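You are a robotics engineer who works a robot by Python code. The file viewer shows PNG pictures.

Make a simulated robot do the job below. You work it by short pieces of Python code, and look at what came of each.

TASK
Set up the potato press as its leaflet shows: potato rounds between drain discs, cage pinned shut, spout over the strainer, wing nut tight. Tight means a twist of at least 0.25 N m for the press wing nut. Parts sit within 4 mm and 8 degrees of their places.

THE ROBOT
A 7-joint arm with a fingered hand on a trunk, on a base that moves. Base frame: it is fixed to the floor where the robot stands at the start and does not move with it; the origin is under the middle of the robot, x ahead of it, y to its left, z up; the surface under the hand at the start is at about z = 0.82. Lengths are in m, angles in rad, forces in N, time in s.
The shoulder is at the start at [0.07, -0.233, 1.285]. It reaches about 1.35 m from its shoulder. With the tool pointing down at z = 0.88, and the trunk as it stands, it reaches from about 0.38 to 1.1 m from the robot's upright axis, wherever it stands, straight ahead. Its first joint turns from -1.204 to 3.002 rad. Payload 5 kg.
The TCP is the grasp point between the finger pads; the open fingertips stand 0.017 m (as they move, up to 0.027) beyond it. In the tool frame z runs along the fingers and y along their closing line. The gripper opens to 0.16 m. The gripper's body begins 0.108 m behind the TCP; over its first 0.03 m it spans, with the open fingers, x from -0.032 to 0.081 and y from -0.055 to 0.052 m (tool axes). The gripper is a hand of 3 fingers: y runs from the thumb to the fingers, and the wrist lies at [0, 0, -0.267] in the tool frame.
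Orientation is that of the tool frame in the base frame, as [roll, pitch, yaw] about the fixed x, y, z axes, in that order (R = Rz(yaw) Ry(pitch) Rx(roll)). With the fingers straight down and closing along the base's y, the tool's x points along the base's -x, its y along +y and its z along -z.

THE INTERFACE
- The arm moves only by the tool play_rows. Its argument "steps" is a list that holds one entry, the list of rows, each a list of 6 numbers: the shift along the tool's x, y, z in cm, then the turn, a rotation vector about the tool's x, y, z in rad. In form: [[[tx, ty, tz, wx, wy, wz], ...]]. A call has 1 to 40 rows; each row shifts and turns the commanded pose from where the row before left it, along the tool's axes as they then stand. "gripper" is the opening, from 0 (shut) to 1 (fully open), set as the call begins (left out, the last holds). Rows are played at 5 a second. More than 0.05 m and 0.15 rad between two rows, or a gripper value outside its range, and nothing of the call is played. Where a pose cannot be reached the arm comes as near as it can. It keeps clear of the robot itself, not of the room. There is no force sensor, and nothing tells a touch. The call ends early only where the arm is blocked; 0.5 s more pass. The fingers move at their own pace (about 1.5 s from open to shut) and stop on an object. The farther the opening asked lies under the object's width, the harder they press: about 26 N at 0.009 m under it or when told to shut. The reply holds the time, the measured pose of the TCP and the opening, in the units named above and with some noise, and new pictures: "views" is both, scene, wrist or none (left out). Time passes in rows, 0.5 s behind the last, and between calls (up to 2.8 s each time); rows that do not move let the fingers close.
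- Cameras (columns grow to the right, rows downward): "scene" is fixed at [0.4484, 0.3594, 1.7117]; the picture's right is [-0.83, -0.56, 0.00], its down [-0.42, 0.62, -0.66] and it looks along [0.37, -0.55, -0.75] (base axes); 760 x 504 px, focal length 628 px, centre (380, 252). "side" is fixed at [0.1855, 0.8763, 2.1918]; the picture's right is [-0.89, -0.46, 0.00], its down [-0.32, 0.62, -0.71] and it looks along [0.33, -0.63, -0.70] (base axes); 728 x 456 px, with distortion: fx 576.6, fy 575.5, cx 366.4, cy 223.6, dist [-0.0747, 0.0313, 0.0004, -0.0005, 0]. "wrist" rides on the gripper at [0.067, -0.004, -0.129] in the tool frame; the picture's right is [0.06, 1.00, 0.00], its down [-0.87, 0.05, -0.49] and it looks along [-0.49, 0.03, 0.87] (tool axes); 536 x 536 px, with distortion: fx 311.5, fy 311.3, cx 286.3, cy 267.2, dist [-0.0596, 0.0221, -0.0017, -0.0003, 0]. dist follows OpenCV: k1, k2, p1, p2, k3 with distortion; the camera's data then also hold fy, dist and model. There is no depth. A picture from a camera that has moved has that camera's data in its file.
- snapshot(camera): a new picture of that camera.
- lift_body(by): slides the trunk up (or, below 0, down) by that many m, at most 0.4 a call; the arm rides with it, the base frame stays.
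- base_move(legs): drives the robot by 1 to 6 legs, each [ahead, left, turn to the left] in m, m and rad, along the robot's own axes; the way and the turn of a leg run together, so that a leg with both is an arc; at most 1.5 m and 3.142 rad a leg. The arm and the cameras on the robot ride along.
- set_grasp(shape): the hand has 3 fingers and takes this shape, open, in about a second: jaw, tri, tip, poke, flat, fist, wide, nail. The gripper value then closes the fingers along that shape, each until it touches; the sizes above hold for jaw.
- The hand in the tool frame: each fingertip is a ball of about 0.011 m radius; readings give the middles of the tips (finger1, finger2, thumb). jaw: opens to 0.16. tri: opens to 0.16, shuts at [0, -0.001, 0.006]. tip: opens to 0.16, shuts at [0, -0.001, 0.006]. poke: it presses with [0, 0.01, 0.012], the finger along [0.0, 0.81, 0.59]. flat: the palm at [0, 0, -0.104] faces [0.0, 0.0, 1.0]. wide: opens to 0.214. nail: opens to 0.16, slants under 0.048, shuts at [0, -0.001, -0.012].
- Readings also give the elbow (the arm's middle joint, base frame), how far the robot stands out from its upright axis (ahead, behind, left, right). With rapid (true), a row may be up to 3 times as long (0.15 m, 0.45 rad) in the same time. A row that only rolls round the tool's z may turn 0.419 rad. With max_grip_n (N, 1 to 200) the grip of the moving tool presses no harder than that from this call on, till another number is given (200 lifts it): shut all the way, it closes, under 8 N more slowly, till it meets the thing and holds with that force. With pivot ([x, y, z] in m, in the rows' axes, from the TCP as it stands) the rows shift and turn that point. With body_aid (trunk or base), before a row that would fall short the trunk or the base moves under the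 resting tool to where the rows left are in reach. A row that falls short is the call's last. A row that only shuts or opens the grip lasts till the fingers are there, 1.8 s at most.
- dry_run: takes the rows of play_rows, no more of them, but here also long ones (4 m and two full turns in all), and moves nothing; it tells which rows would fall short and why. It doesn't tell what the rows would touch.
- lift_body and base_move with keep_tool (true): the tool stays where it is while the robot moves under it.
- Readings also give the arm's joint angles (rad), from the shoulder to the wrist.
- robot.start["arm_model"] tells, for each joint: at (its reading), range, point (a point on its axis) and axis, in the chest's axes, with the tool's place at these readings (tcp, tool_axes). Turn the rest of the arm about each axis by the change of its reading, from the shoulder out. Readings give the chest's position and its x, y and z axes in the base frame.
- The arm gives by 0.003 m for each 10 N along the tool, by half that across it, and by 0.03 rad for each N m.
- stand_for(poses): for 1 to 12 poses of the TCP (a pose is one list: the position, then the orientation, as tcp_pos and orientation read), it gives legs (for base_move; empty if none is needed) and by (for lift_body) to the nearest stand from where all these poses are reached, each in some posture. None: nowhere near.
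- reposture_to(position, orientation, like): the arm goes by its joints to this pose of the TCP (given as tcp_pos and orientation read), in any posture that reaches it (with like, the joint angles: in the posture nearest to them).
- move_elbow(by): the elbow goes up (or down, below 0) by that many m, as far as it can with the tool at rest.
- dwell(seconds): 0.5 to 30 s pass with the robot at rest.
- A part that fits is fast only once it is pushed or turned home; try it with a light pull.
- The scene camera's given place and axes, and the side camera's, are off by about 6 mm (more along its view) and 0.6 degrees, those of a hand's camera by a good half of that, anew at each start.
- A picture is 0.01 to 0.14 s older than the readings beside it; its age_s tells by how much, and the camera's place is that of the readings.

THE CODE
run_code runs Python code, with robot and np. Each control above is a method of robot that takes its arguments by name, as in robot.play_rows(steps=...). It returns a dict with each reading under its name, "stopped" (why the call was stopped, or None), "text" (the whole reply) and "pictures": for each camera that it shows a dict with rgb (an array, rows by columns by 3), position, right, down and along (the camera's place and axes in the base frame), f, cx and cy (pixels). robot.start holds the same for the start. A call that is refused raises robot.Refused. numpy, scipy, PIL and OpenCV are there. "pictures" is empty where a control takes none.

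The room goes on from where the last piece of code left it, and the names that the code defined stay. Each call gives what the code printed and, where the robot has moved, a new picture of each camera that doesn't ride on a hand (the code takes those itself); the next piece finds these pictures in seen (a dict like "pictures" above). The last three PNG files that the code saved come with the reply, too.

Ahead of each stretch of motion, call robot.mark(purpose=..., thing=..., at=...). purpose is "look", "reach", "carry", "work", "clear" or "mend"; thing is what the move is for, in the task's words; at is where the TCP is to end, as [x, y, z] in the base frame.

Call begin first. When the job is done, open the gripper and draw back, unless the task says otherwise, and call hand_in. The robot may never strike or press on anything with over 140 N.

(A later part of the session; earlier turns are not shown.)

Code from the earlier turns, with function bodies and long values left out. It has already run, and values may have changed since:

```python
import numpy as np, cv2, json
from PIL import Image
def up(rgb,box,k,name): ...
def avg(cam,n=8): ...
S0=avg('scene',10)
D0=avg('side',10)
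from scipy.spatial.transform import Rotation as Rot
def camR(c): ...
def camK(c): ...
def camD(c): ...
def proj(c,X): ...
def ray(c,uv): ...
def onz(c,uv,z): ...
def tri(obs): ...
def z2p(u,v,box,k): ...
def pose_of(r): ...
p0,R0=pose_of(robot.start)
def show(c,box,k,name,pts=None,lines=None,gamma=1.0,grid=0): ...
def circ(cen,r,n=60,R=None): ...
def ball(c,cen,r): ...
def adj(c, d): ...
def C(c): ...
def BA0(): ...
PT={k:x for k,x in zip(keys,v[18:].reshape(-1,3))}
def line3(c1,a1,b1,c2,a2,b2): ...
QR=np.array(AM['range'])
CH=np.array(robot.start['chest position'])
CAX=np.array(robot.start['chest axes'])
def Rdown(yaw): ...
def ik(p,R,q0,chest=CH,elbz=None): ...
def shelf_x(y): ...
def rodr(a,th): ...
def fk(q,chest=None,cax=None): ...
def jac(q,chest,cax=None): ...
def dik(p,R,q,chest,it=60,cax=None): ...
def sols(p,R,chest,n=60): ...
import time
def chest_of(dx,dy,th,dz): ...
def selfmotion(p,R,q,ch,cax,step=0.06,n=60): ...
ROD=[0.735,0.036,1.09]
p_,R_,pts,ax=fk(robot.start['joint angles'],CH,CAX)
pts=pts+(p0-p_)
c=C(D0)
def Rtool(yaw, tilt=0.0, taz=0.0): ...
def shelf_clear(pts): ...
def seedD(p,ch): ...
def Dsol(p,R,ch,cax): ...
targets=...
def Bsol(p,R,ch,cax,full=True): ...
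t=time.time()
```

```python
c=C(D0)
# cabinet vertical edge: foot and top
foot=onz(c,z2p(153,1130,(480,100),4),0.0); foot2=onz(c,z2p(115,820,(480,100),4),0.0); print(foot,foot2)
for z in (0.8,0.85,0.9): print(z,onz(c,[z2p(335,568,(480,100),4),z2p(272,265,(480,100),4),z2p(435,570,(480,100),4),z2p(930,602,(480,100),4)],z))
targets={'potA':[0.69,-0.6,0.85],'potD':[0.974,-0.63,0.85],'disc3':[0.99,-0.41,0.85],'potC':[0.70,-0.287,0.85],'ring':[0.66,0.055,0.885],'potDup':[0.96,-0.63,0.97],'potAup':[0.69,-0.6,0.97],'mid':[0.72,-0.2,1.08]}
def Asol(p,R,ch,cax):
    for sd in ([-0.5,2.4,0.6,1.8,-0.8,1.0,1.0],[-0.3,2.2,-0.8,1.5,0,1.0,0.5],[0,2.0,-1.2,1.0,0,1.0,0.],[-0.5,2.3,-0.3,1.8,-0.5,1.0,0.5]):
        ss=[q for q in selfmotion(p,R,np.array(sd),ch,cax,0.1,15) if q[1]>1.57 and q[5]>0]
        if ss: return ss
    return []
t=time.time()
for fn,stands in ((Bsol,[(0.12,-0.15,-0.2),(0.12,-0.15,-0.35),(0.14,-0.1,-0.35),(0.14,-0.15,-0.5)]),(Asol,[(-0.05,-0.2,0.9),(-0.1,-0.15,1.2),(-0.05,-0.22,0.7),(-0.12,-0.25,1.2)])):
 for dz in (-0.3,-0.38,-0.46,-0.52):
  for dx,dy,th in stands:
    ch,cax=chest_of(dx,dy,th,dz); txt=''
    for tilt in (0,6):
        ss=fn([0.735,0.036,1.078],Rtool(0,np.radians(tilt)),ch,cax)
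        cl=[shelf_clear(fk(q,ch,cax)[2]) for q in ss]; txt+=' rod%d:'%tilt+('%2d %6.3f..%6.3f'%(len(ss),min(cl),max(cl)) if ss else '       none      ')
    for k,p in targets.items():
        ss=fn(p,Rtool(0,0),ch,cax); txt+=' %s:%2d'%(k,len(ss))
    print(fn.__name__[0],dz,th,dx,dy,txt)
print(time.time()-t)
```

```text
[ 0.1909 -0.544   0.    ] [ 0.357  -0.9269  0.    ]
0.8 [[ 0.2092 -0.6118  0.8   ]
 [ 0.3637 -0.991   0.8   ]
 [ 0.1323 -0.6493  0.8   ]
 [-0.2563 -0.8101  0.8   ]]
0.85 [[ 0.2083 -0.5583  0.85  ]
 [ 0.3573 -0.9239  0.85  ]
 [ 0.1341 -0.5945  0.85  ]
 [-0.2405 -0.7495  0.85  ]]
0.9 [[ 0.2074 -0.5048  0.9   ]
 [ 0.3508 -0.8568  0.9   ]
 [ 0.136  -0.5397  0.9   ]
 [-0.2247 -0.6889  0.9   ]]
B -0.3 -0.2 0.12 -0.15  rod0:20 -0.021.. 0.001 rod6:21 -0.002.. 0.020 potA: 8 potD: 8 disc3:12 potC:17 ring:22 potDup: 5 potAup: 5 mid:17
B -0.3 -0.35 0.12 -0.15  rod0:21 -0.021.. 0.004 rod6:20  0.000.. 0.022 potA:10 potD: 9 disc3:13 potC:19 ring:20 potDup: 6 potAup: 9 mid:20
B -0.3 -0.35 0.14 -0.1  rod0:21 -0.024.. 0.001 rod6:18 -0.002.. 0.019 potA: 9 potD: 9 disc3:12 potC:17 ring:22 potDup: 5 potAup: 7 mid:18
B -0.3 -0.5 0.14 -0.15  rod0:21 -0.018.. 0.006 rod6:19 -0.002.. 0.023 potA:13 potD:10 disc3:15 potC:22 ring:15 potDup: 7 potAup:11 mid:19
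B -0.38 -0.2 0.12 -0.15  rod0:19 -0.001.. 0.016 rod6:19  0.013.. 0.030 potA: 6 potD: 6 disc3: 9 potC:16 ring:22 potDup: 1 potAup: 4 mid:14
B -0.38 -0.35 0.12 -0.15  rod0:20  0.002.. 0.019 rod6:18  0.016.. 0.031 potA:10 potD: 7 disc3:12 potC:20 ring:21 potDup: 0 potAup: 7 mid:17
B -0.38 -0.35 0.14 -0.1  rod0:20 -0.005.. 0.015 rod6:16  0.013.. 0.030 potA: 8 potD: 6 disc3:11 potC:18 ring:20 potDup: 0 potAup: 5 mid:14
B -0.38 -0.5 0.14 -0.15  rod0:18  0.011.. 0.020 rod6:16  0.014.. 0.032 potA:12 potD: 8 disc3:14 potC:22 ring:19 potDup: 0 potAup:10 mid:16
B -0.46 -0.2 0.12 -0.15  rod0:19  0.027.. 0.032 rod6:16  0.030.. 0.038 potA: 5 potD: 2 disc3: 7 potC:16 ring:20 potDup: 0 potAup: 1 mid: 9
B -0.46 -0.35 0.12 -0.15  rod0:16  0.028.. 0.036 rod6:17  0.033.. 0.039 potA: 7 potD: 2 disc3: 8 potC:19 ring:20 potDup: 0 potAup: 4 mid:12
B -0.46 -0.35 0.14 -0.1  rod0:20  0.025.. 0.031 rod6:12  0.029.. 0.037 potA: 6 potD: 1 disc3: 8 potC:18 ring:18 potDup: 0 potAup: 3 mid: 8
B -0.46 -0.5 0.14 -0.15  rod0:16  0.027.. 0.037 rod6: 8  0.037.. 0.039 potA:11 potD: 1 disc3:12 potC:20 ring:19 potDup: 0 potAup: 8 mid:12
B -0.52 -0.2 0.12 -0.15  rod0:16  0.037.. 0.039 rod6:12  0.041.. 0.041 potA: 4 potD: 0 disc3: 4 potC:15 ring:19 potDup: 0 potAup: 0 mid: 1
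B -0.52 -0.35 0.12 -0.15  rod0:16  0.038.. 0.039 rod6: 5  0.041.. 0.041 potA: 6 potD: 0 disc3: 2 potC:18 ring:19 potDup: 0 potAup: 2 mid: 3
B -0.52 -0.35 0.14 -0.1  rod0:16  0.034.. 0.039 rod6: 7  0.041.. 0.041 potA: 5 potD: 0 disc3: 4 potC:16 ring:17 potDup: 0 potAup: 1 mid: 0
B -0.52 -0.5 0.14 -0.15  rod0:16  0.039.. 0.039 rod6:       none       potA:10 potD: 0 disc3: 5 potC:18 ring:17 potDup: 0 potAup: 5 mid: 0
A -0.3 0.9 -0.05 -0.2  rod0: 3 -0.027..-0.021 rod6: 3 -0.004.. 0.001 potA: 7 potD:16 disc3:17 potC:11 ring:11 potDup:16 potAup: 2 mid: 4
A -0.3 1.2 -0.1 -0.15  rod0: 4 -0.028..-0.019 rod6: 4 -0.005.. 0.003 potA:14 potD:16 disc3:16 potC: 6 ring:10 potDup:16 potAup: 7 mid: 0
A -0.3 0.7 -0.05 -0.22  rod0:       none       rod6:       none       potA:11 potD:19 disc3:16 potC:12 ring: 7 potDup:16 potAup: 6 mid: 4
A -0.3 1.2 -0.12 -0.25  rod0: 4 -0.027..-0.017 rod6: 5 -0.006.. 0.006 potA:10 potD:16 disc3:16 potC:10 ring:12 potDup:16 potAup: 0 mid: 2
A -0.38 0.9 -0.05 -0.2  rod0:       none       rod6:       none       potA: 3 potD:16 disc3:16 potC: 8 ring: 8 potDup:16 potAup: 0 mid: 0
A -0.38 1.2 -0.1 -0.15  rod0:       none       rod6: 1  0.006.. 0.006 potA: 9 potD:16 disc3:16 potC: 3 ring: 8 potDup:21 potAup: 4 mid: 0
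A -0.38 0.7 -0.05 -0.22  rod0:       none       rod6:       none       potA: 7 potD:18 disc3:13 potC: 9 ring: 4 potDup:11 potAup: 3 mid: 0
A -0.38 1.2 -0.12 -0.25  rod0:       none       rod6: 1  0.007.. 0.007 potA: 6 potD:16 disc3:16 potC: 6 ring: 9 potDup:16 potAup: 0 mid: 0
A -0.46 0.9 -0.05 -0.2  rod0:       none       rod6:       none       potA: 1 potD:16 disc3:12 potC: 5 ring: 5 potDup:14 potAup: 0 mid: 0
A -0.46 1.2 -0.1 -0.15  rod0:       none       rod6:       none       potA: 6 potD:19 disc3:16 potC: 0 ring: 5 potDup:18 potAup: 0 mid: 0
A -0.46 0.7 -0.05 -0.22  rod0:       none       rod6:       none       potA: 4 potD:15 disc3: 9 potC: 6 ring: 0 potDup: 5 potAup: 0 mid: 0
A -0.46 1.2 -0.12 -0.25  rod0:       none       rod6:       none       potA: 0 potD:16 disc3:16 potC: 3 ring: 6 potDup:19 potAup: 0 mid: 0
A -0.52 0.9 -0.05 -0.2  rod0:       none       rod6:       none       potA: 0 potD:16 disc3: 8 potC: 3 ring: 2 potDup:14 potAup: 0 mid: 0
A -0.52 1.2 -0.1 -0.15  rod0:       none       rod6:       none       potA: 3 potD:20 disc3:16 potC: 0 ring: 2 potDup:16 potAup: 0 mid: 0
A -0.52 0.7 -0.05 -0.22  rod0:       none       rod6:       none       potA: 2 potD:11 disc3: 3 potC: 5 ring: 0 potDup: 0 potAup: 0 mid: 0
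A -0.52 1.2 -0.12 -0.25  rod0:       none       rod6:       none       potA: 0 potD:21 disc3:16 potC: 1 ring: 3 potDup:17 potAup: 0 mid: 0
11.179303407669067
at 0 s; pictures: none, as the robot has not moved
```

```python
c=C(D0)
for z in (0.9,1.0,1.1,1.2): print('torso front',z,onz(c,[z2p(168,1200,(480,100),4),z2p(260,850,(480,100),4),z2p(435,570,(480,100),4)],z).round(2).tolist())
for z in (1.5,1.6): print('head',z,onz(c,[z2p(462,260,(480,100),4),z2p(660,120,(480,100),4),z2p(822,380,(480,100),4),z2p(610,510,(480,100),4)],z).round(2).tolist())
ch,cax=chest_of(0.13,-0.15,-0.3,-0.45)
for k,p in dict(rod=[0.735,0.036,1.078],rodblock=[0.735,0.036,1.095],**targets).items():
    ss=Bsol(p,Rtool(0,0),ch,cax)
    for q in ([ss[0],ss[len(ss)//2],ss[-1]] if ss else []):
        pts=fk(q,ch,cax)[2]; print(k,q.round(2),'elb',pts[3].round(2),'j5',pts[4].round(3),'clr',round(shelf_clear(pts),3))
qs=np.array(robot.start['joint angles'])
for (dx,dy,th) in ((0,0,0),(0.13,-0.15,-0.3)):
  ch,cax=chest_of(dx,dy,th,0); pa=fk(qs,ch,cax)[0]
  for pe in ([0.62,-0.25,1.0],[0.55,-0.3,1.05]):
    ss=Bsol(pe,Rtool(0,0),ch,cax)
    for qe in (ss[0],ss[len(ss)//2],ss[-1]):
        path=[fk(qs+(qe-qs)*t,ch,cax) for t in np.linspace(0,1,21)]
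        P=np.array([x[0] for x in path]); d=np.array(pe)-pa; u=d/np.linalg.norm(d); dev=np.linalg.norm(np.cross(P-pa,u),axis=1).max()
        print(th,pe,qe.round(2),'minz',P[:,2].min().round(3),'at',P[P[:,2].argmin()].round(2),'dev',dev.round(3),'clr',round(min(shelf_clear(x[2]) for x in path),3))
```

```text
torso front 0.9 [[0.16, 0.08, 0.9], [0.19, -0.21, 0.9], [0.14, -0.54, 0.9]]
torso front 1.0 [[0.17, 0.14, 1.0], [0.19, -0.12, 1.0], [0.14, -0.43, 1.0]]
torso front 1.1 [[0.17, 0.21, 1.1], [0.19, -0.04, 1.1], [0.14, -0.32, 1.1]]
torso front 1.2 [[0.17, 0.27, 1.2], [0.19, 0.04, 1.2], [0.15, -0.21, 1.2]]
head 1.5 [[0.19, -0.1, 1.5], [0.12, -0.27, 1.5], [0.02, -0.09, 1.5], [0.1, 0.05, 1.5]]
head 1.6 [[0.19, 0.04, 1.6], [0.13, -0.11, 1.6], [0.04, 0.05, 1.6], [0.11, 0.17, 1.6]]
rod [ 2.85 -0.39 -2.1   1.1  -1.38  1.51  0.97] elb [ 0.35 -0.21  1.32] j5 [0.657 0.089 1.35 ] clr 0.029
rod [ 2.89 -0.29 -2.12  1.26 -0.74  1.48  1.57] elb [ 0.33 -0.25  1.34] j5 [0.641 0.036 1.353] clr 0.031
rod [ 2.92 -0.27 -2.24  1.31 -0.06  1.48  2.14] elb [ 0.31 -0.26  1.35] j5 [ 0.656 -0.014  1.353] clr 0.026
rodblock [ 2.89 -0.39 -2.16  1.11 -1.23  1.58  1.07] elb [ 0.34 -0.2   1.32] j5 [0.652 0.081 1.361] clr 0.02
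rodblock [ 2.91 -0.3  -2.15  1.23 -0.68  1.52  1.61] elb [ 0.32 -0.25  1.35] j5 [0.641 0.032 1.366] clr 0.019
rodblock [ 2.92 -0.27 -2.24  1.28 -0.07  1.51  2.13] elb [ 0.31 -0.26  1.35] j5 [ 0.655 -0.014  1.367] clr 0.013
potA [ 2.54  0.68 -2.17  1.89 -1.44  0.71  0.73] elb [ 0.29 -0.79  1.21] j5 [ 0.649 -0.554  1.188] clr 0.188
potA [ 2.66  0.61 -2.36  1.91 -1.27  0.77  0.77] elb [ 0.27 -0.75  1.25] j5 [ 0.644 -0.553  1.184] clr 0.191
potA [ 2.75  0.52 -2.53  1.92 -1.07  0.83  0.82] elb [ 0.26 -0.71  1.29] j5 [ 0.639 -0.553  1.18 ] clr 0.192
potD [ 2.26  0.18 -2.42  0.98 -1.45  0.94  0.24] elb [ 0.53 -0.6   1.17] j5 [ 0.956 -0.556  1.173] clr 0.203
potD [ 2.3   0.16 -2.52  1.02 -1.34  1.01  0.32] elb [ 0.52 -0.59  1.19] j5 [ 0.949 -0.554  1.167] clr 0.195
potD [ 2.32  0.15 -2.57  1.04 -1.27  1.04  0.37] elb [ 0.52 -0.58  1.19] j5 [ 0.945 -0.554  1.164] clr 0.191
disc3 [ 2.28  0.02 -2.25  1.07 -1.41  0.92  0.57] elb [ 0.56 -0.51  1.18] j5 [ 0.95  -0.347  1.174] clr 0.194
disc3 [ 2.36 -0.02 -2.43  1.15 -1.15  1.06  0.74] elb [ 0.53 -0.48  1.22] j5 [ 0.935 -0.349  1.163] clr 0.175
disc3 [ 2.41 -0.04 -2.53  1.2  -0.94  1.12  0.89] elb [ 0.52 -0.47  1.23] j5 [ 0.924 -0.356  1.158] clr 0.165
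potC [ 2.31  0.34 -1.68  1.93 -1.45  0.71  1.29] elb [ 0.47 -0.66  1.2 ] j5 [ 0.641 -0.27   1.188] clr 0.189
potC [ 2.68  0.23 -2.16  1.98 -0.85  0.88  1.45] elb [ 0.35 -0.57  1.33] j5 [ 0.628 -0.278  1.177] clr 0.187
potC [ 2.91  0.03 -2.53  2.   -0.25  0.95  1.66] elb [ 0.28 -0.43  1.38] j5 [ 0.624 -0.294  1.171] clr 0.19
ring [ 2.39 -0.19 -1.5   1.59 -1.42  0.79  1.58] elb [ 0.52 -0.37  1.24] j5 [0.593 0.054 1.218] clr 0.174
ring [ 2.74 -0.19 -1.88  1.68 -0.68  1.04  1.9 ] elb [ 0.38 -0.32  1.33] j5 [0.583 0.028 1.199] clr 0.189
ring [ 2.96 -0.28 -2.18  1.71  0.03  1.09  2.29] elb [ 0.29 -0.25  1.36] j5 [ 0.597 -0.     1.195] clr 0.191
potAup [ 2.75  0.51 -2.37  1.72 -1.44  0.94  0.55] elb [ 0.26 -0.7   1.29] j5 [ 0.65  -0.535  1.292] clr 0.084
potAup [ 2.81  0.46 -2.48  1.74 -1.32  0.99  0.59] elb [ 0.24 -0.67  1.31] j5 [ 0.646 -0.534  1.288] clr 0.088
potAup [ 2.84  0.44 -2.53  1.75 -1.25  1.02  0.61] elb [ 0.24 -0.65  1.32] j5 [ 0.644 -0.534  1.286] clr 0.091
mid [ 2.77  0.02 -2.04  1.45 -1.46  1.24  0.88] elb [ 0.34 -0.43  1.36] j5 [ 0.651 -0.144  1.377] clr 0.003
mid [ 2.88 -0.   -2.2   1.52 -1.09  1.34  1.11] elb [ 0.29 -0.41  1.37] j5 [ 0.638 -0.16   1.368] clr 0.017
mid [ 2.96 -0.02 -2.32  1.57 -0.7   1.39  1.39] elb [ 0.26 -0.39  1.38] j5 [ 0.629 -0.183  1.364] clr 0.025
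0 [0.62, -0.25, 1.0] [ 2.37  0.63 -2.52  2.2  -0.89  0.29  1.37] minz 0.968 at [ 0.57 -0.15  0.97] dev 0.111 clr 0.05
0 [0.62, -0.25, 1.0] [ 2.17  0.78 -2.2   2.19 -1.17  0.23  1.32] minz 0.975 at [ 0.58 -0.21  0.97] dev 0.126 clr 0.047
0 [0.62, -0.25, 1.0] [ 1.92  0.86 -1.86  2.17 -1.42  0.18  1.29] minz 0.975 at [ 0.57 -0.29  0.97] dev 0.14 clr 0.043
0 [0.55, -0.3, 1.05] [ 2.53  0.79 -2.53  2.34 -1.01  0.32  1.33] minz 1.013 at [ 0.52 -0.2   1.01] dev 0.107 clr 0.096
0 [0.55, -0.3, 1.05] [ 2.31  0.93 -2.2   2.34 -1.27  0.3   1.31] minz 1.016 at [ 0.52 -0.28  1.02] dev 0.12 clr 0.095
0 [0.55, -0.3, 1.05] [ 2.1   1.   -1.92  2.33 -1.45  0.28  1.3 ] minz 1.017 at [ 0.51 -0.33  1.02] dev 0.127 clr 0.093
-0.3 [0.62, -0.25, 1.0] [ 1.8   0.3  -1.63  2.26 -1.43  0.17  1.67] minz 1.0 at [ 0.62 -0.25  1.  ] dev 0.121 clr -0.006
-0.3 [0.62, -0.25, 1.0] [ 2.29  0.13 -2.16  2.29 -0.77  0.27  1.74] minz 1.0 at [ 0.62 -0.25  1.  ] dev 0.093 clr 0.026
-0.3 [0.62, -0.25, 1.0] [ 2.63 -0.2  -2.56  2.29 -0.12  0.31  1.84] minz 0.992 at [ 0.58 -0.18  0.99] dev 0.208 clr 0.028
-0.3 [0.55, -0.3, 1.05] [ 1.89  0.42 -1.57  2.45 -1.42  0.29  1.76] minz 1.048 at [ 0.53 -0.55  1.05] dev 0.096 clr 0.042
-0.3 [0.55, -0.3, 1.05] [ 2.4   0.28 -2.13  2.46 -0.79  0.31  1.77] minz 1.05 at [ 0.55 -0.3   1.05] dev 0.082 clr 0.067
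-0.3 [0.55, -0.3, 1.05] [ 2.75 -0.06 -2.55  2.46 -0.17  0.31  1.79] minz 1.04 at [ 0.53 -0.24  1.04] dev 0.171 clr 0.062
at 0 s; pictures: none, as the robot has not moved
```

```python
c=C(D0)
def ony(c,uv,y):
    d=ray(c,uv)[0]; return c['position']+d*(y-c['position'][1])/d[1]
print('neck base',ony(c,z2p(672,590,(480,100),4),0.0),'neck top',ony(c,z2p(720,490,(480,100),4),0.0),'head top mid',ony(c,z2p(590,210,(480,100),4),0.0),'back',ony(c,z2p(800,380,(480,100),4),0.0),'chest',ony(c,z2p(300,770,(480,100),4),0.0))
def head_clear(pts,ch,cax):
    t=np.linspace(0.3,1,15)[:,None]; P=((pts[1]+(pts[3]-pts[1])*t)-ch)@cax.T
    d=np.maximum(np.abs(P-[0.10,0,0.28])-[0.07,0.06,0.06],0); return np.linalg.norm(d,axis=1).min()-0.03-0.06
def margin(q): return np.minimum(q-QR[:,0],QR[:,1]-q).min()
tg={'potA':([0.69,-0.6,0.85],8),'potAup':([0.69,-0.58,0.95],8),'potD':([0.974,-0.63,0.85],8),'disc1':([0.784,-0.61,0.85],0),'disc2':([0.906,-0.627,0.85],0),'disc3':([0.99,-0.41,0.85],0),'rcage':([0.965,-0.53,0.93],0),'pin':([0.842,-0.613,0.95],0)}
t=time.time()
for dz in (-0.40,-0.45):
 for th in (0.0,-0.15,-0.3):
  for dx,dy in ((0.1,-0.15),(0.16,-0.15),(0.16,-0.05),(0.1,-0.05),(0.16,0.05)):
    ch,cax=chest_of(dx,dy,th,dz); txt=''
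    ss=Bsol([0.735,0.036,1.08],Rtool(0,0),ch,cax)
    cl=[shelf_clear(fk(q,ch,cax)[2]) for q in ss]; hc=[head_clear(fk(q,ch,cax)[2],ch,cax) for q in ss]
    txt+=' rod:'+('%6.3f..%6.3f head %6.3f m%.2f'%(min(cl),max(cl),max(hc),max(map(margin,ss))) if ss else '       none      ')
    for k,(p,tl) in tg.items():
        ss=Bsol(p,Rtool(0,np.radians(tl)),ch,cax); txt+=' %s:%5.2f'%(k,max(map(margin,ss)) if ss else -1)
    print(dz,'%5.2f %5.2f %5.2f'%(th,dx,dy),txt)
print(time.time()-t)
```

```text
neck base [0.0528 0.     1.4277] neck top [0.0534 0.     1.4924] head top mid [0.1482 0.     1.6139] back [0.0442 0.     1.5618] chest [0.181  0.     1.2218]
-0.4  0.00  0.10 -0.15  rod: 0.001.. 0.016 head  0.041 m0.24 potA: 0.05 potAup: 0.01 potD: 0.13 disc1: 0.05 disc2: 0.07 disc3: 0.15 rcage: 0.03 pin:-1.00
-0.4  0.00  0.16 -0.15  rod:-0.002.. 0.012 head  0.059 m0.21 potA:-1.00 potAup:-1.00 potD: 0.13 disc1: 0.01 disc2: 0.06 disc3: 0.20 rcage: 0.06 pin:-1.00
-0.4  0.00  0.16 -0.05  rod:-0.006.. 0.011 head  0.098 m0.19 potA:-1.00 potAup:-1.00 potD: 0.08 disc1:-1.00 disc2:-1.00 disc3: 0.12 rcage:-1.00 pin:-1.00
-0.4  0.00  0.10 -0.05  rod:-0.005.. 0.014 head  0.084 m0.21 potA:-1.00 potAup:-1.00 potD: 0.09 disc1:-1.00 disc2: 0.00 disc3: 0.11 rcage:-1.00 pin:-1.00
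-0.4  0.00  0.16  0.05  rod:-0.009.. 0.008 head  0.127 m0.16 potA:-1.00 potAup:-1.00 potD: 0.02 disc1:-1.00 disc2:-1.00 disc3: 0.06 rcage:-1.00 pin:-1.00
-0.4 -0.15  0.10 -0.15  rod: 0.004.. 0.019 head -0.001 m0.19 potA: 0.18 potAup: 0.14 potD: 0.19 disc1: 0.15 disc2: 0.11 disc3: 0.19 rcage: 0.05 pin: 0.06
-0.4 -0.15  0.16 -0.15  rod:-0.002.. 0.015 head  0.023 m0.22 potA: 0.14 potAup: 0.07 potD: 0.20 disc1: 0.11 disc2: 0.12 disc3: 0.24 rcage: 0.10 pin: 0.06
-0.4 -0.15  0.16 -0.05  rod:-0.007.. 0.013 head  0.071 m0.22 potA: 0.03 potAup: 0.02 potD: 0.15 disc1: 0.06 disc2: 0.07 disc3: 0.18 rcage: 0.06 pin: 0.00
-0.4 -0.15  0.10 -0.05  rod:-0.005.. 0.016 head  0.052 m0.24 potA: 0.07 potAup: 0.05 potD: 0.15 disc1: 0.07 disc2: 0.06 disc3: 0.15 rcage: 0.00 pin:-1.00
-0.4 -0.15  0.16  0.05  rod:-0.010.. 0.011 head  0.105 m0.19 potA:-1.00 potAup:-1.00 potD: 0.11 disc1:-1.00 disc2: 0.00 disc3: 0.11 rcage:-1.00 pin:-1.00
-0.4 -0.30  0.10 -0.15  rod: 0.009.. 0.022 head -0.048 m0.11 potA: 0.25 potAup: 0.24 potD: 0.25 disc1: 0.20 disc2: 0.15 disc3: 0.21 rcage: 0.07 pin: 0.11
-0.4 -0.30  0.16 -0.15  rod: 0.003.. 0.017 head -0.020 m0.17 potA: 0.26 potAup: 0.20 potD: 0.24 disc1: 0.22 disc2: 0.20 disc3: 0.28 rcage: 0.16 pin: 0.14
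-0.4 -0.30  0.16 -0.05  rod:-0.004.. 0.015 head  0.037 m0.21 potA: 0.16 potAup: 0.14 potD: 0.22 disc1: 0.13 disc2: 0.11 disc3: 0.22 rcage: 0.08 pin: 0.06
-0.4 -0.30  0.10 -0.05  rod:-0.000.. 0.018 head  0.010 m0.22 potA: 0.19 potAup: 0.14 potD: 0.18 disc1: 0.14 disc2: 0.11 disc3: 0.16 rcage:-1.00 pin: 0.04
-0.4 -0.30  0.16  0.05  rod:-0.008.. 0.014 head  0.077 m0.20 potA: 0.09 potAup: 0.06 potD: 0.16 disc1: 0.07 disc2: 0.06 disc3: 0.15 rcage:-1.00 pin:-1.00
-0.45  0.00  0.10 -0.15  rod: 0.017.. 0.026 head  0.007 m0.17 potA: 0.02 potAup:-1.00 potD: 0.10 disc1: 0.00 disc2: 0.01 disc3: 0.10 rcage:-1.00 pin:-1.00
-0.45  0.00  0.16 -0.15  rod: 0.010.. 0.022 head  0.029 m0.15 potA:-1.00 potAup:-1.00 potD: 0.09 disc1: 0.00 disc2: 0.00 disc3: 0.16 rcage: 0.00 pin:-1.00
-0.45  0.00  0.16 -0.05  rod: 0.006.. 0.019 head  0.081 m0.13 potA:-1.00 potAup:-1.00 potD: 0.03 disc1:-1.00 disc2:-1.00 disc3: 0.09 rcage:-1.00 pin:-1.00
-0.45  0.00  0.10 -0.05  rod: 0.008.. 0.023 head  0.058 m0.14 potA:-1.00 potAup:-1.00 potD: 0.05 disc1:-1.00 disc2:-1.00 disc3: 0.05 rcage:-1.00 pin:-1.00
-0.45  0.00  0.16  0.05  rod: 0.001.. 0.012 head  0.110 m0.09 potA:-1.00 potAup:-1.00 potD: 0.00 disc1:-1.00 disc2:-1.00 disc3: 0.01 rcage:-1.00 pin:-1.00
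-0.45 -0.15  0.10 -0.15  rod: 0.024.. 0.029 head -0.024 m0.13 potA: 0.14 potAup: 0.10 potD: 0.17 disc1: 0.11 disc2: 0.07 disc3: 0.15 rcage:-1.00 pin: 0.00
-0.45 -0.15  0.16 -0.15  rod: 0.016.. 0.025 head -0.002 m0.14 potA: 0.11 potAup: 0.02 potD: 0.18 disc1: 0.10 disc2: 0.10 disc3: 0.21 rcage: 0.05 pin: 0.01
-0.45 -0.15  0.16 -0.05  rod: 0.007.. 0.022 head  0.046 m0.13 potA: 0.01 potAup:-1.00 potD: 0.12 disc1: 0.00 disc2: 0.01 disc3: 0.14 rcage:-1.00 pin:-1.00
-0.45 -0.15  0.10 -0.05  rod: 0.012.. 0.025 head  0.016 m0.16 potA: 0.07 potAup: 0.01 potD: 0.11 disc1: 0.03 disc2: 0.00 disc3: 0.09 rcage:-1.00 pin:-1.00
-0.45 -0.15  0.16  0.05  rod: 0.001.. 0.018 head  0.088 m0.11 potA:-1.00 potAup:-1.00 potD: 0.06 disc1:-1.00 disc2:-1.00 disc3: 0.07 rcage:-1.00 pin:-1.00
-0.45 -0.30  0.10 -0.15  rod: 0.026.. 0.033 head -0.056 m0.09 potA: 0.25 potAup: 0.20 potD: 0.20 disc1: 0.18 disc2: 0.11 disc3: 0.14 rcage:-1.00 pin: 0.05
-0.45 -0.30  0.16 -0.15  rod: 0.021.. 0.028 head -0.029 m0.09 potA: 0.23 potAup: 0.15 potD: 0.22 disc1: 0.18 disc2: 0.16 disc3: 0.24 rcage: 0.08 pin: 0.10
-0.45 -0.30  0.16 -0.05  rod: 0.008.. 0.024 head  0.012 m0.13 potA: 0.14 potAup: 0.10 potD: 0.16 disc1: 0.12 disc2: 0.07 disc3: 0.18 rcage: 0.00 pin: 0.01
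-0.45 -0.30  0.10 -0.05  rod: 0.018.. 0.028 head -0.014 m0.15 potA: 0.18 potAup: 0.12 potD: 0.13 disc1: 0.11 disc2: 0.04 disc3: 0.07 rcage:-1.00 pin:-1.00
-0.45 -0.30  0.16  0.05  rod: 0.002.. 0.022 head  0.057 m0.14 potA: 0.07 potAup: 0.02 potD: 0.11 disc1: 0.04 disc2: 0.00 disc3: 0.09 rcage:-1.00 pin:-1.00
10.029366254806519
at 0 s; pictures: none, as the robot has not moved
```

```python
def head_clear(pts,ch,cax):
    t=np.linspace(0.3,1,15)[:,None]; P=((pts[1]+(pts[3]-pts[1])*t)-ch)@cax.T
    d=np.maximum(np.abs(P-[0.11,0,0.285])-[0.055,0.045,0.04],0); return np.linalg.norm(d,axis=1).min()-0.03-0.065
tg={'potA':([0.69,-0.6,0.85],8),'potAup':([0.69,-0.58,0.95],8),'potD':([0.974,-0.63,0.85],8),'disc1':([0.784,-0.61,0.85],0),'disc2':([0.906,-0.627,0.85],0),'d2up':([0.89,-0.6,0.96],4),'disc3':([0.99,-0.41,0.85],0),'rcage':([0.965,-0.53,0.93],0),'pin':([0.842,-0.613,0.94],0)}
for dz in (-0.28,-0.34):
 for th in (-0.2,-0.35):
  for dx,dy in ((0.12,-0.12),(0.16,-0.12),(0.16,-0.05),(0.12,-0.05),(0.16,0.02)):
    ch,cax=chest_of(dx,dy,th,dz); txt=''
    ss=Bsol([0.735,0.036,1.078],Rtool(0,np.radians(12)),ch,cax)
    cl=[shelf_clear(fk(q,ch,cax)[2]) for q in ss]; hc=[head_clear(fk(q,ch,cax)[2],ch,cax) for q in ss]
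    txt+=' rod:'+('%6.3f..%6.3f head %6.3f m%.2f'%(min(cl),max(cl),max(hc),max(map(margin,ss))) if ss else '       none      ')
    for k,(p,tl) in tg.items():
        ss=Bsol(p,Rtool(0,np.radians(tl)),ch,cax); txt+=' %s:%5.2f'%(k,max(map(margin,ss)) if ss else -1)
    print(dz,'%5.2f %5.2f %5.2f'%(th,dx,dy),txt)
# disc / round thickness
c=C(S0)
def cyl_lines(c,cen,r,h): return [proj(c,circ(cen,r)),proj(c,circ(cen-np.array([0,0,h]),r))]
L=cyl_lines(c,PT['disc4'],0.0285,0.006)+cyl_lines(c,PT['potC'],0.0265,0.012)+[proj(c,circ(PT['disc4'],0.006)),proj(c,circ(PT['potC'],0.006))]
a=show(c,(365,240,500,325),10,None,lines=L,gamma=0.7); b=show(c,(365,240,500,325),10,None,gamma=0.7)
Image.fromarray(np.vstack([a,b])).save('a.png')
```

```text
-0.28 -0.20  0.12 -0.12  rod: 0.021.. 0.034 head  0.085 m0.35 potA: 0.21 potAup: 0.19 potD: 0.26 disc1: 0.22 disc2: 0.20 d2up: 0.20 disc3: 0.28 rcage: 0.18 pin: 0.17
-0.28 -0.20  0.16 -0.12  rod: 0.021.. 0.033 head  0.088 m0.35 potA: 0.21 potAup: 0.19 potD: 0.28 disc1: 0.19 disc2: 0.19 d2up: 0.19 disc3: 0.30 rcage: 0.21 pin: 0.15
-0.28 -0.20  0.16 -0.05  rod: 0.021.. 0.032 head  0.115 m0.35 potA: 0.14 potAup: 0.12 potD: 0.25 disc1: 0.14 disc2: 0.18 d2up: 0.15 disc3: 0.26 rcage: 0.17 pin: 0.13
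-0.28 -0.20  0.12 -0.05  rod: 0.020.. 0.033 head  0.112 m0.37 potA: 0.17 potAup: 0.13 potD: 0.24 disc1: 0.17 disc2: 0.18 d2up: 0.16 disc3: 0.24 rcage: 0.16 pin: 0.12
-0.28 -0.20  0.16  0.02  rod: 0.020.. 0.032 head  0.143 m0.33 potA: 0.08 potAup: 0.06 potD: 0.23 disc1: 0.12 disc2: 0.13 d2up: 0.12 disc3: 0.23 rcage: 0.11 pin: 0.08
-0.28 -0.35  0.12 -0.12  rod: 0.019.. 0.035 head  0.058 m0.24 potA: 0.30 potAup: 0.29 potD: 0.30 disc1: 0.27 disc2: 0.26 d2up: 0.25 disc3: 0.31 rcage: 0.20 pin: 0.23
-0.28 -0.35  0.16 -0.12  rod: 0.019.. 0.034 head  0.062 m0.27 potA: 0.28 potAup: 0.27 potD: 0.32 disc1: 0.28 disc2: 0.26 d2up: 0.27 disc3: 0.32 rcage: 0.25 pin: 0.23
-0.28 -0.35  0.16 -0.05  rod: 0.019.. 0.033 head  0.091 m0.37 potA: 0.26 potAup: 0.23 potD: 0.29 disc1: 0.22 disc2: 0.23 d2up: 0.20 disc3: 0.30 rcage: 0.20 pin: 0.17
-0.28 -0.35  0.12 -0.05  rod: 0.019.. 0.034 head  0.087 m0.35 potA: 0.27 potAup: 0.24 potD: 0.30 disc1: 0.23 disc2: 0.22 d2up: 0.21 disc3: 0.26 rcage: 0.18 pin: 0.16
-0.28 -0.35  0.16  0.02  rod: 0.019.. 0.033 head  0.118 m0.37 potA: 0.20 potAup: 0.16 potD: 0.27 disc1: 0.19 disc2: 0.17 d2up: 0.17 disc3: 0.26 rcage: 0.15 pin: 0.13
-0.34 -0.20  0.12 -0.12  rod: 0.026.. 0.038 head  0.073 m0.30 potA: 0.20 potAup: 0.18 potD: 0.25 disc1: 0.16 disc2: 0.17 d2up: 0.16 disc3: 0.25 rcage: 0.15 pin: 0.11
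-0.34 -0.20  0.16 -0.12  rod: 0.026.. 0.038 head  0.077 m0.28 potA: 0.17 potAup: 0.15 potD: 0.25 disc1: 0.17 disc2: 0.18 d2up: 0.14 disc3: 0.25 rcage: 0.17 pin: 0.12
-0.34 -0.20  0.16 -0.05  rod: 0.026.. 0.037 head  0.106 m0.29 potA: 0.11 potAup: 0.08 potD: 0.21 disc1: 0.13 disc2: 0.12 d2up: 0.12 disc3: 0.25 rcage: 0.11 pin: 0.06
-0.34 -0.20  0.12 -0.05  rod: 0.025.. 0.038 head  0.101 m0.30 potA: 0.15 potAup: 0.11 potD: 0.21 disc1: 0.13 disc2: 0.12 d2up: 0.12 disc3: 0.21 rcage: 0.11 pin: 0.06
-0.34 -0.20  0.16  0.02  rod: 0.026.. 0.036 head  0.132 m0.29 potA: 0.07 potAup: 0.02 potD: 0.19 disc1: 0.07 disc2: 0.09 d2up: 0.07 disc3: 0.18 rcage: 0.06 pin: 0.01
-0.34 -0.35  0.12 -0.12  rod: 0.027.. 0.039 head  0.039 m0.24 potA: 0.29 potAup: 0.26 potD: 0.28 disc1: 0.25 disc2: 0.22 d2up: 0.21 disc3: 0.27 rcage: 0.15 pin: 0.19
-0.34 -0.35  0.16 -0.12  rod: 0.027.. 0.038 head  0.046 m0.28 potA: 0.29 potAup: 0.27 potD: 0.30 disc1: 0.23 disc2: 0.21 d2up: 0.22 disc3: 0.29 rcage: 0.21 pin: 0.18
-0.34 -0.35  0.16 -0.05  rod: 0.026.. 0.038 head  0.078 m0.31 potA: 0.22 potAup: 0.19 potD: 0.25 disc1: 0.21 disc2: 0.17 d2up: 0.16 disc3: 0.28 rcage: 0.14 pin: 0.15
-0.34 -0.35  0.12 -0.05  rod: 0.026.. 0.038 head  0.071 m0.33 potA: 0.24 potAup: 0.22 potD: 0.25 disc1: 0.19 disc2: 0.16 d2up: 0.16 disc3: 0.22 rcage: 0.11 pin: 0.13
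-0.34 -0.35  0.16  0.02  rod: 0.026.. 0.037 head  0.105 m0.31 potA: 0.19 potAup: 0.16 potD: 0.23 disc1: 0.16 disc2: 0.15 d2up: 0.12 disc3: 0.22 rcage: 0.10 pin: 0.10
at 0 s; pictures: a.png
```

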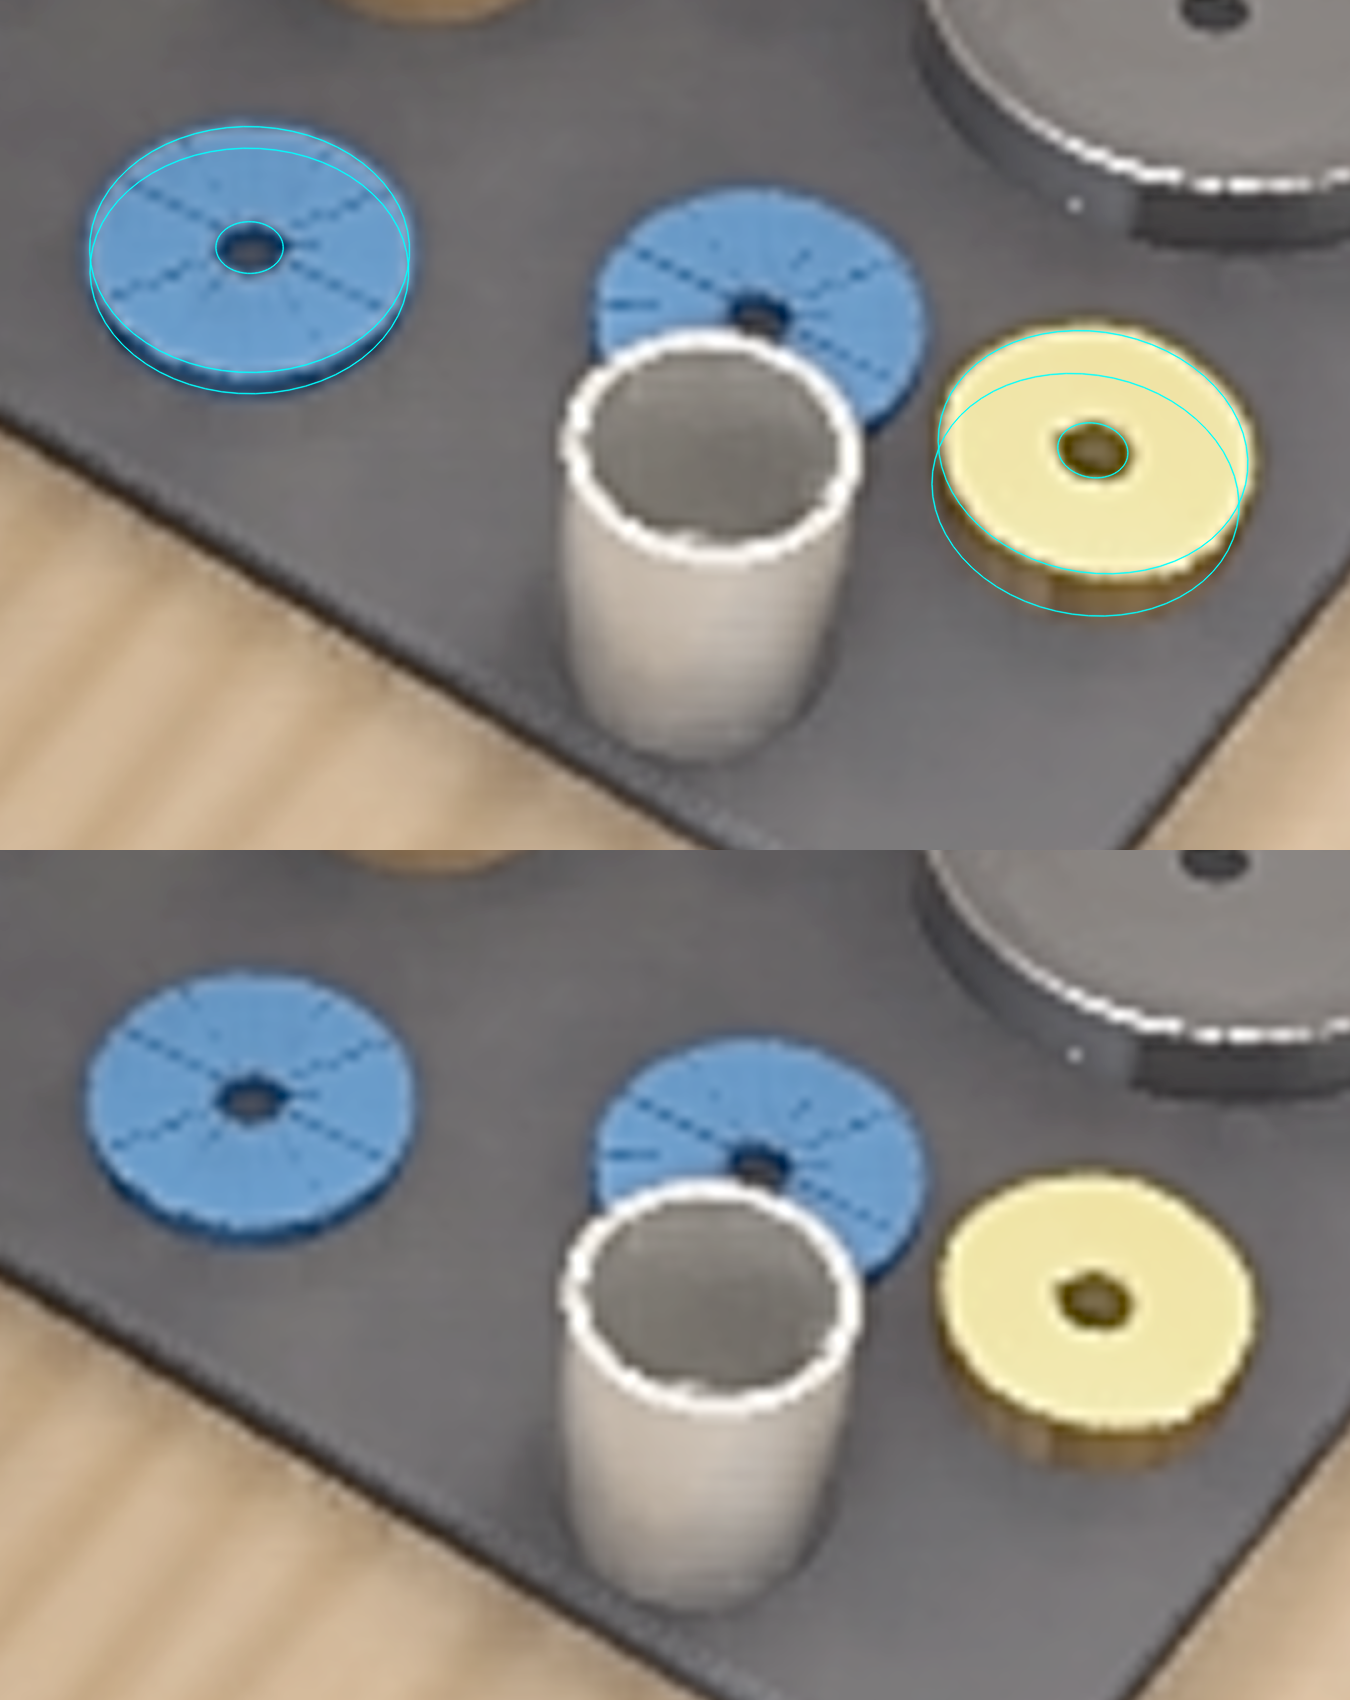

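```python
ps=[];rs=[]
for i in range(12):
    r=robot.snapshot(camera='wrist'); p=r['pictures']['wrist']; ps.append(p['position']); rs.append(np.r_[p['right'],p['along']])
ps=np.array(ps); rs=np.array(rs); print(ps.mean(0),ps.std(0),rs.mean(0),rs.std(0)); print(r['text'])
print(robot.start['pictures'].keys())
import inspect
print([m for m in dir(robot) if not m.startswith('_')])
ch,cax=chest_of(0.14,-0.08,-0.33,0); pa=fk(qs,ch,cax)[0]; print(pa, fk(qs,ch,cax)[2])
for pe,tl in (([0.62,-0.25,1.02],0),([0.58,-0.25,1.04],0),([0.62,-0.23,1.02],12),([0.66,-0.23,1.0],12)):
    ss=Bsol(pe,Rtool(0,np.radians(tl)),ch,cax)
    for qe in (ss[0],ss[len(ss)//2],ss[-1]):
        path=[fk(qs+(qe-qs)*t,ch,cax) for t in np.linspace(0,1,21)]
        P=np.array([x[0] for x in path]); d=np.array(pe)-pa; u=d/np.linalg.norm(d); dev=np.linalg.norm(np.cross(P-pa,u),axis=1).max()
        print(tl,pe,qe.round(2),'minz',P[:,2].min().round(3),'maxx',P[:,0].max().round(2),'dev',dev.round(3),'clr',round(min(shelf_clear(x[2]) for x in path),3),'elb',path[-1][2][3].round(2))
```

```text
[ 0.4525 -0.4391  1.3028] [0. 0. 0.] [-0.0617  0.9981  0.0005  0.4904  0.0307 -0.8709] [0. 0. 0. 0. 0. 0.]
taken
dict_keys(['scene', 'wrist', 'side'])
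['Refused', 'start']
[ 0.4894 -0.6549  1.1808] [[ 0.1582 -0.2415  1.2868]
 [ 0.1298 -0.3247  1.2872]
 [ 0.1022 -0.4499  1.3965]
 [ 0.0753 -0.7475  1.6548]
 [ 0.4578 -0.6116  1.5261]
 [ 0.4895 -0.6528  1.4475]
 [ 0.4895 -0.6531  1.3925]]
0 [0.62, -0.25, 1.02] [ 1.85  0.41 -1.65  2.31 -1.42  0.22  1.57] minz 1.019 maxx 0.62 dev 0.113 clr 0.028 elb [ 0.55 -0.67  1.43]
0 [0.62, -0.25, 1.02] [ 2.29  0.27 -2.16  2.32 -0.85  0.28  1.62] minz 1.02 maxx 0.63 dev 0.079 clr 0.034 elb [ 0.49 -0.57  1.64]
0 [0.62, -0.25, 1.02] [ 2.59 -0.02 -2.54  2.33 -0.29  0.32  1.68] minz 1.009 maxx 0.64 dev 0.158 clr 0.038 elb [ 0.44 -0.39  1.75]
0 [0.58, -0.25, 1.04] [ 1.88  0.43 -1.6   2.4  -1.42  0.26  1.66] minz 1.038 maxx 0.58 dev 0.103 clr 0.053 elb [ 0.54 -0.67  1.45]
0 [0.58, -0.25, 1.04] [ 2.33  0.3  -2.12  2.41 -0.85  0.3   1.68] minz 1.04 maxx 0.61 dev 0.07 clr 0.053 elb [ 0.47 -0.58  1.65]
0 [0.58, -0.25, 1.04] [ 2.68 -0.03 -2.55  2.41 -0.23  0.32  1.72] minz 1.03 maxx 0.63 dev 0.16 clr 0.056 elb [ 0.4  -0.38  1.78]
12 [0.62, -0.23, 1.02] [ 1.87  0.37 -1.64  2.43 -1.42  0.    1.74] minz 1.016 maxx 0.62 dev 0.117 clr 0.031 elb [ 0.56 -0.65  1.44]
12 [0.62, -0.23, 1.02] [ 2.32  0.23 -2.13  2.43 -0.84  0.03  1.75] minz 1.02 maxx 0.64 dev 0.08 clr 0.063 elb [ 0.5  -0.55  1.65]
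12 [0.62, -0.23, 1.02] [ 2.67 -0.12 -2.54  2.44 -0.21  0.04  1.78] minz 1.007 maxx 0.66 dev 0.187 clr 0.064 elb [ 0.42 -0.33  1.77]
12 [0.66, -0.23, 1.0] [ 1.78  0.37 -1.62  2.33 -1.46 -0.05  1.64] minz 0.99 maxx 0.66 dev 0.134 clr 0.024 elb [ 0.57 -0.65  1.4 ]
12 [0.66, -0.23, 1.0] [ 2.23  0.23 -2.12  2.35 -0.89  0.01  1.68] minz 1.0 maxx 0.66 dev 0.093 clr 0.045 elb [ 0.52 -0.56  1.61]
12 [0.66, -0.23, 1.0] [ 2.58 -0.1  -2.54  2.36 -0.27  0.05  1.74] minz 0.987 maxx 0.67 dev 0.183 clr 0.044 elb [ 0.46 -0.35  1.74]
at 0 s; pictures: none, as the robot has not moved
```

```python
from scipy.spatial.transform import Slerp
ST={'p':p0.copy(),'R':R0.copy(),'r':robot.start}
LOG=[]; VIEWS={}
def eul(R): return [float(v) for v in Rot.from_matrix(R).as_euler('xyz')]
def lst(p): return [round(float(v),4) for v in p]
def armpts(r):
    p,R,pts,_=fk(r['joint angles'],np.array(r['chest position']),np.array(r['chest axes'])); return pts+(np.array(r['tcp_pos'])-p)
def report(r,sync=False):
    p,R=pose_of(r); ST['r']=r
    if sync: ST['p'],ST['R']=p.copy(),R.copy()
    LOG.append((r,ST['p'].copy(),ST['R'].copy()))
    print('t',r['clock'],'tcp',p,'err mm',((p-ST['p'])*1000).round(1),'rot',(Rot.from_matrix(R@ST['R'].T).as_rotvec()*1000).round(0),'w',r['width'],'stop',r['stopped'])
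    print('   q',r['joint angles'],'elb',r['elbow'],'chest z',r['chest position'][2],'shelf',round(shelf_clear(armpts(r)),3),'tips',r['fingertips'])
def plan(wps,acc=0.35):
    # wps: (p,R,v[m/row],blend radius)
    P=[ST['p']]+[np.array(w[0],float) for w in wps]; Rs=[ST['R']]+[w[1] for w in wps]; V=[w[2] for w in wps]; B=[0]+[w[3] if len(w)>3 else 0 for w in wps]; B[-1]=0
    n=len(wps); sl=Slerp(np.arange(n+1),Rot.from_matrix(np.array(Rs))); P=np.array(P); Ln=np.linalg.norm(np.diff(P,axis=0),axis=1)+1e-9
    u=np.linspace(0,n,n*200+1); X=np.stack([np.interp(u,np.arange(n+1),P[:,k]) for k in range(3)],1)
    for i in range(1,n):
        if B[i]>0:
            a=min(0.5,B[i]/Ln[i-1]); b=min(0.5,B[i]/Ln[i]); A=P[i]+(P[i-1]-P[i])*a; Bq=P[i]+(P[i+1]-P[i])*b
            m=(u>=i-a)&(u<=i+b); t=np.where(u[m]<i,0.5*(u[m]-i+a)/a,0.5+0.5*(u[m]-i)/b)[:,None]
            X[m]=(1-t)**2*A+2*t*(1-t)*P[i]+t*t*Bq
    RR=sl(u); dth=(RR[:-1].inv()*RR[1:]).magnitude(); dx=np.linalg.norm(np.diff(X,axis=0),axis=1)
    ds=np.maximum(np.maximum(dx,dth*0.3),1e-9); vm=np.array(V)[np.minimum((u[:-1]+1e-9).astype(int),n-1)]
    a=0.012; v=vm.copy(); v0=0.002
    v[0]=min(v[0],v0*2); v[-1]=min(v[-1],v0)
    for i in range(1,len(v)): v[i]=min(v[i],np.sqrt(v[i-1]**2+2*a*ds[i]))
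    for i in range(len(v)-2,-1,-1): v[i]=min(v[i],np.sqrt(v[i+1]**2+2*a*0.7*ds[i]))
    T=np.r_[0,np.cumsum(ds/v)]; N=max(1,int(np.ceil(T[-1]-0.2))); uu=np.interp(np.arange(1,N+1)*T[-1]/N,T,u)
    return [(np.array([np.interp(x,u,X[:,k]) for k in range(3)]),sl(min(x,n)).as_matrix()) for x in uu]
def torows(poses):
    p,R=ST['p'],ST['R']; rows=[]
    for q,Q in poses:
        rows.append([float(x) for x in np.r_[R.T@(q-p)*100,Rot.from_matrix(R.T@Q).as_rotvec()]]); p,R=q,Q
    return rows
def simclear(poses):
    r=ST['r']; q=np.array(r['joint angles']); ch=np.array(r['chest position']); cax=np.array(r['chest axes'])
    off=np.array(r['tcp_pos'])-fk(q,ch,cax)[0]; worst=9; mid=9
    for i,(p,R) in enumerate(poses):
        q,e=dik(p-off,R,q,ch,cax=cax); c=shelf_clear(fk(q,ch,cax)[2]+off); mid=min(mid,c)
        if c<0.07 and (i%2==0 or i==len(poses)-1):
            ss=selfmotion(p-off,R,q,ch,cax,0.15,10); worst=min([worst,c]+[shelf_clear(fk(x,ch,cax)[2]+off) for x in ss])
    return round(mid,3),round(min(worst,mid),3),q.round(2),round(e,4)
def check(wps):
    poses=plan(wps); print(len(poses),'rows; clear',simclear(poses)); print(robot.dry_run(steps=[torows(poses)[:40]])['text']); return poses
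def go(wps,grip=None,minclear=0.012,hold=0,**kw):
    poses=plan(wps); sc=simclear(poses); print(len(poses),'rows; clear',sc)
    if sc[1]<minclear: raise RuntimeError('too near the shelf')
    poses+= [poses[-1]]*hold
    d=robot.dry_run(steps=[torows(poses)[:40]])
    if 'every row is in reach' not in d['text']: raise RuntimeError(d['text'])
    if grip is not None: kw['gripper']=float(grip/0.16)
    while poses:
        part,poses=poses[:40],poses[40:]
        r=robot.play_rows(steps=[torows(part)],**kw); ST['p'],ST['R']=part[-1]
        report(r)
        if r['stopped']: print(r['text']); raise RuntimeError('stopped')
    return r
def grip(w,rows=1,**kw):
    r=robot.play_rows(steps=[[[0,0,0,0,0,0]]*rows],gripper=float(w/0.16),**kw); report(r); return r
def look(name,cam='wrist',n=4):
    q=avg(cam,n); q['name']=cam; q['cmd']=(ST['p'].copy(),ST['R'].copy()); q['read']=ST['r']; VIEWS[name]=q; return q
ch,cax=chest_of(0,0,0,0)
pe=np.array([0.57,-0.26,1.04]); ss=Bsol(pe,Rtool(0,0),ch,cax); qe=ss[len(ss)//2]; print(qe)
path=[fk(qs+(qe-qs)*t,ch,cax) for t in np.linspace(0,1,21)]; print(min(shelf_clear(x[2]) for x in path),np.array([x[0] for x in path])[::4])
robot.mark(purpose='reach',thing='cup',at=lst(pe))
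r=robot.reposture_to(position=lst(pe),orientation=eul(Rtool(0,0)),like=[float(x) for x in qe])
ST['p'],ST['R']=pe.copy(),Rtool(0,0); report(r); print(r['text'])
W1=look('w1'); show(W1,(0,0,536,536),2,'a.png')
```

```text
[ 2.2519  0.8416 -2.1725  2.3012 -1.2276  0.2843  1.374 ]
0.07787159179227175 [[ 0.5169 -0.4307  1.1808]
 [ 0.4761 -0.5034  1.1301]
 [ 0.4905 -0.438   1.0506]
 [ 0.5256 -0.3071  1.0154]
 [ 0.5427 -0.221   1.0123]
 [ 0.57   -0.26    1.04  ]]
Traceback (most recent call last):
  File "code19", line 68, in <module>
    r=robot.reposture_to(position=lst(pe),orientation=eul(Rtool(0,0)),like=[float(x) for x in qe])
Refused: it found no way there; nothing moved
at 0 s; pictures: scene, side
```

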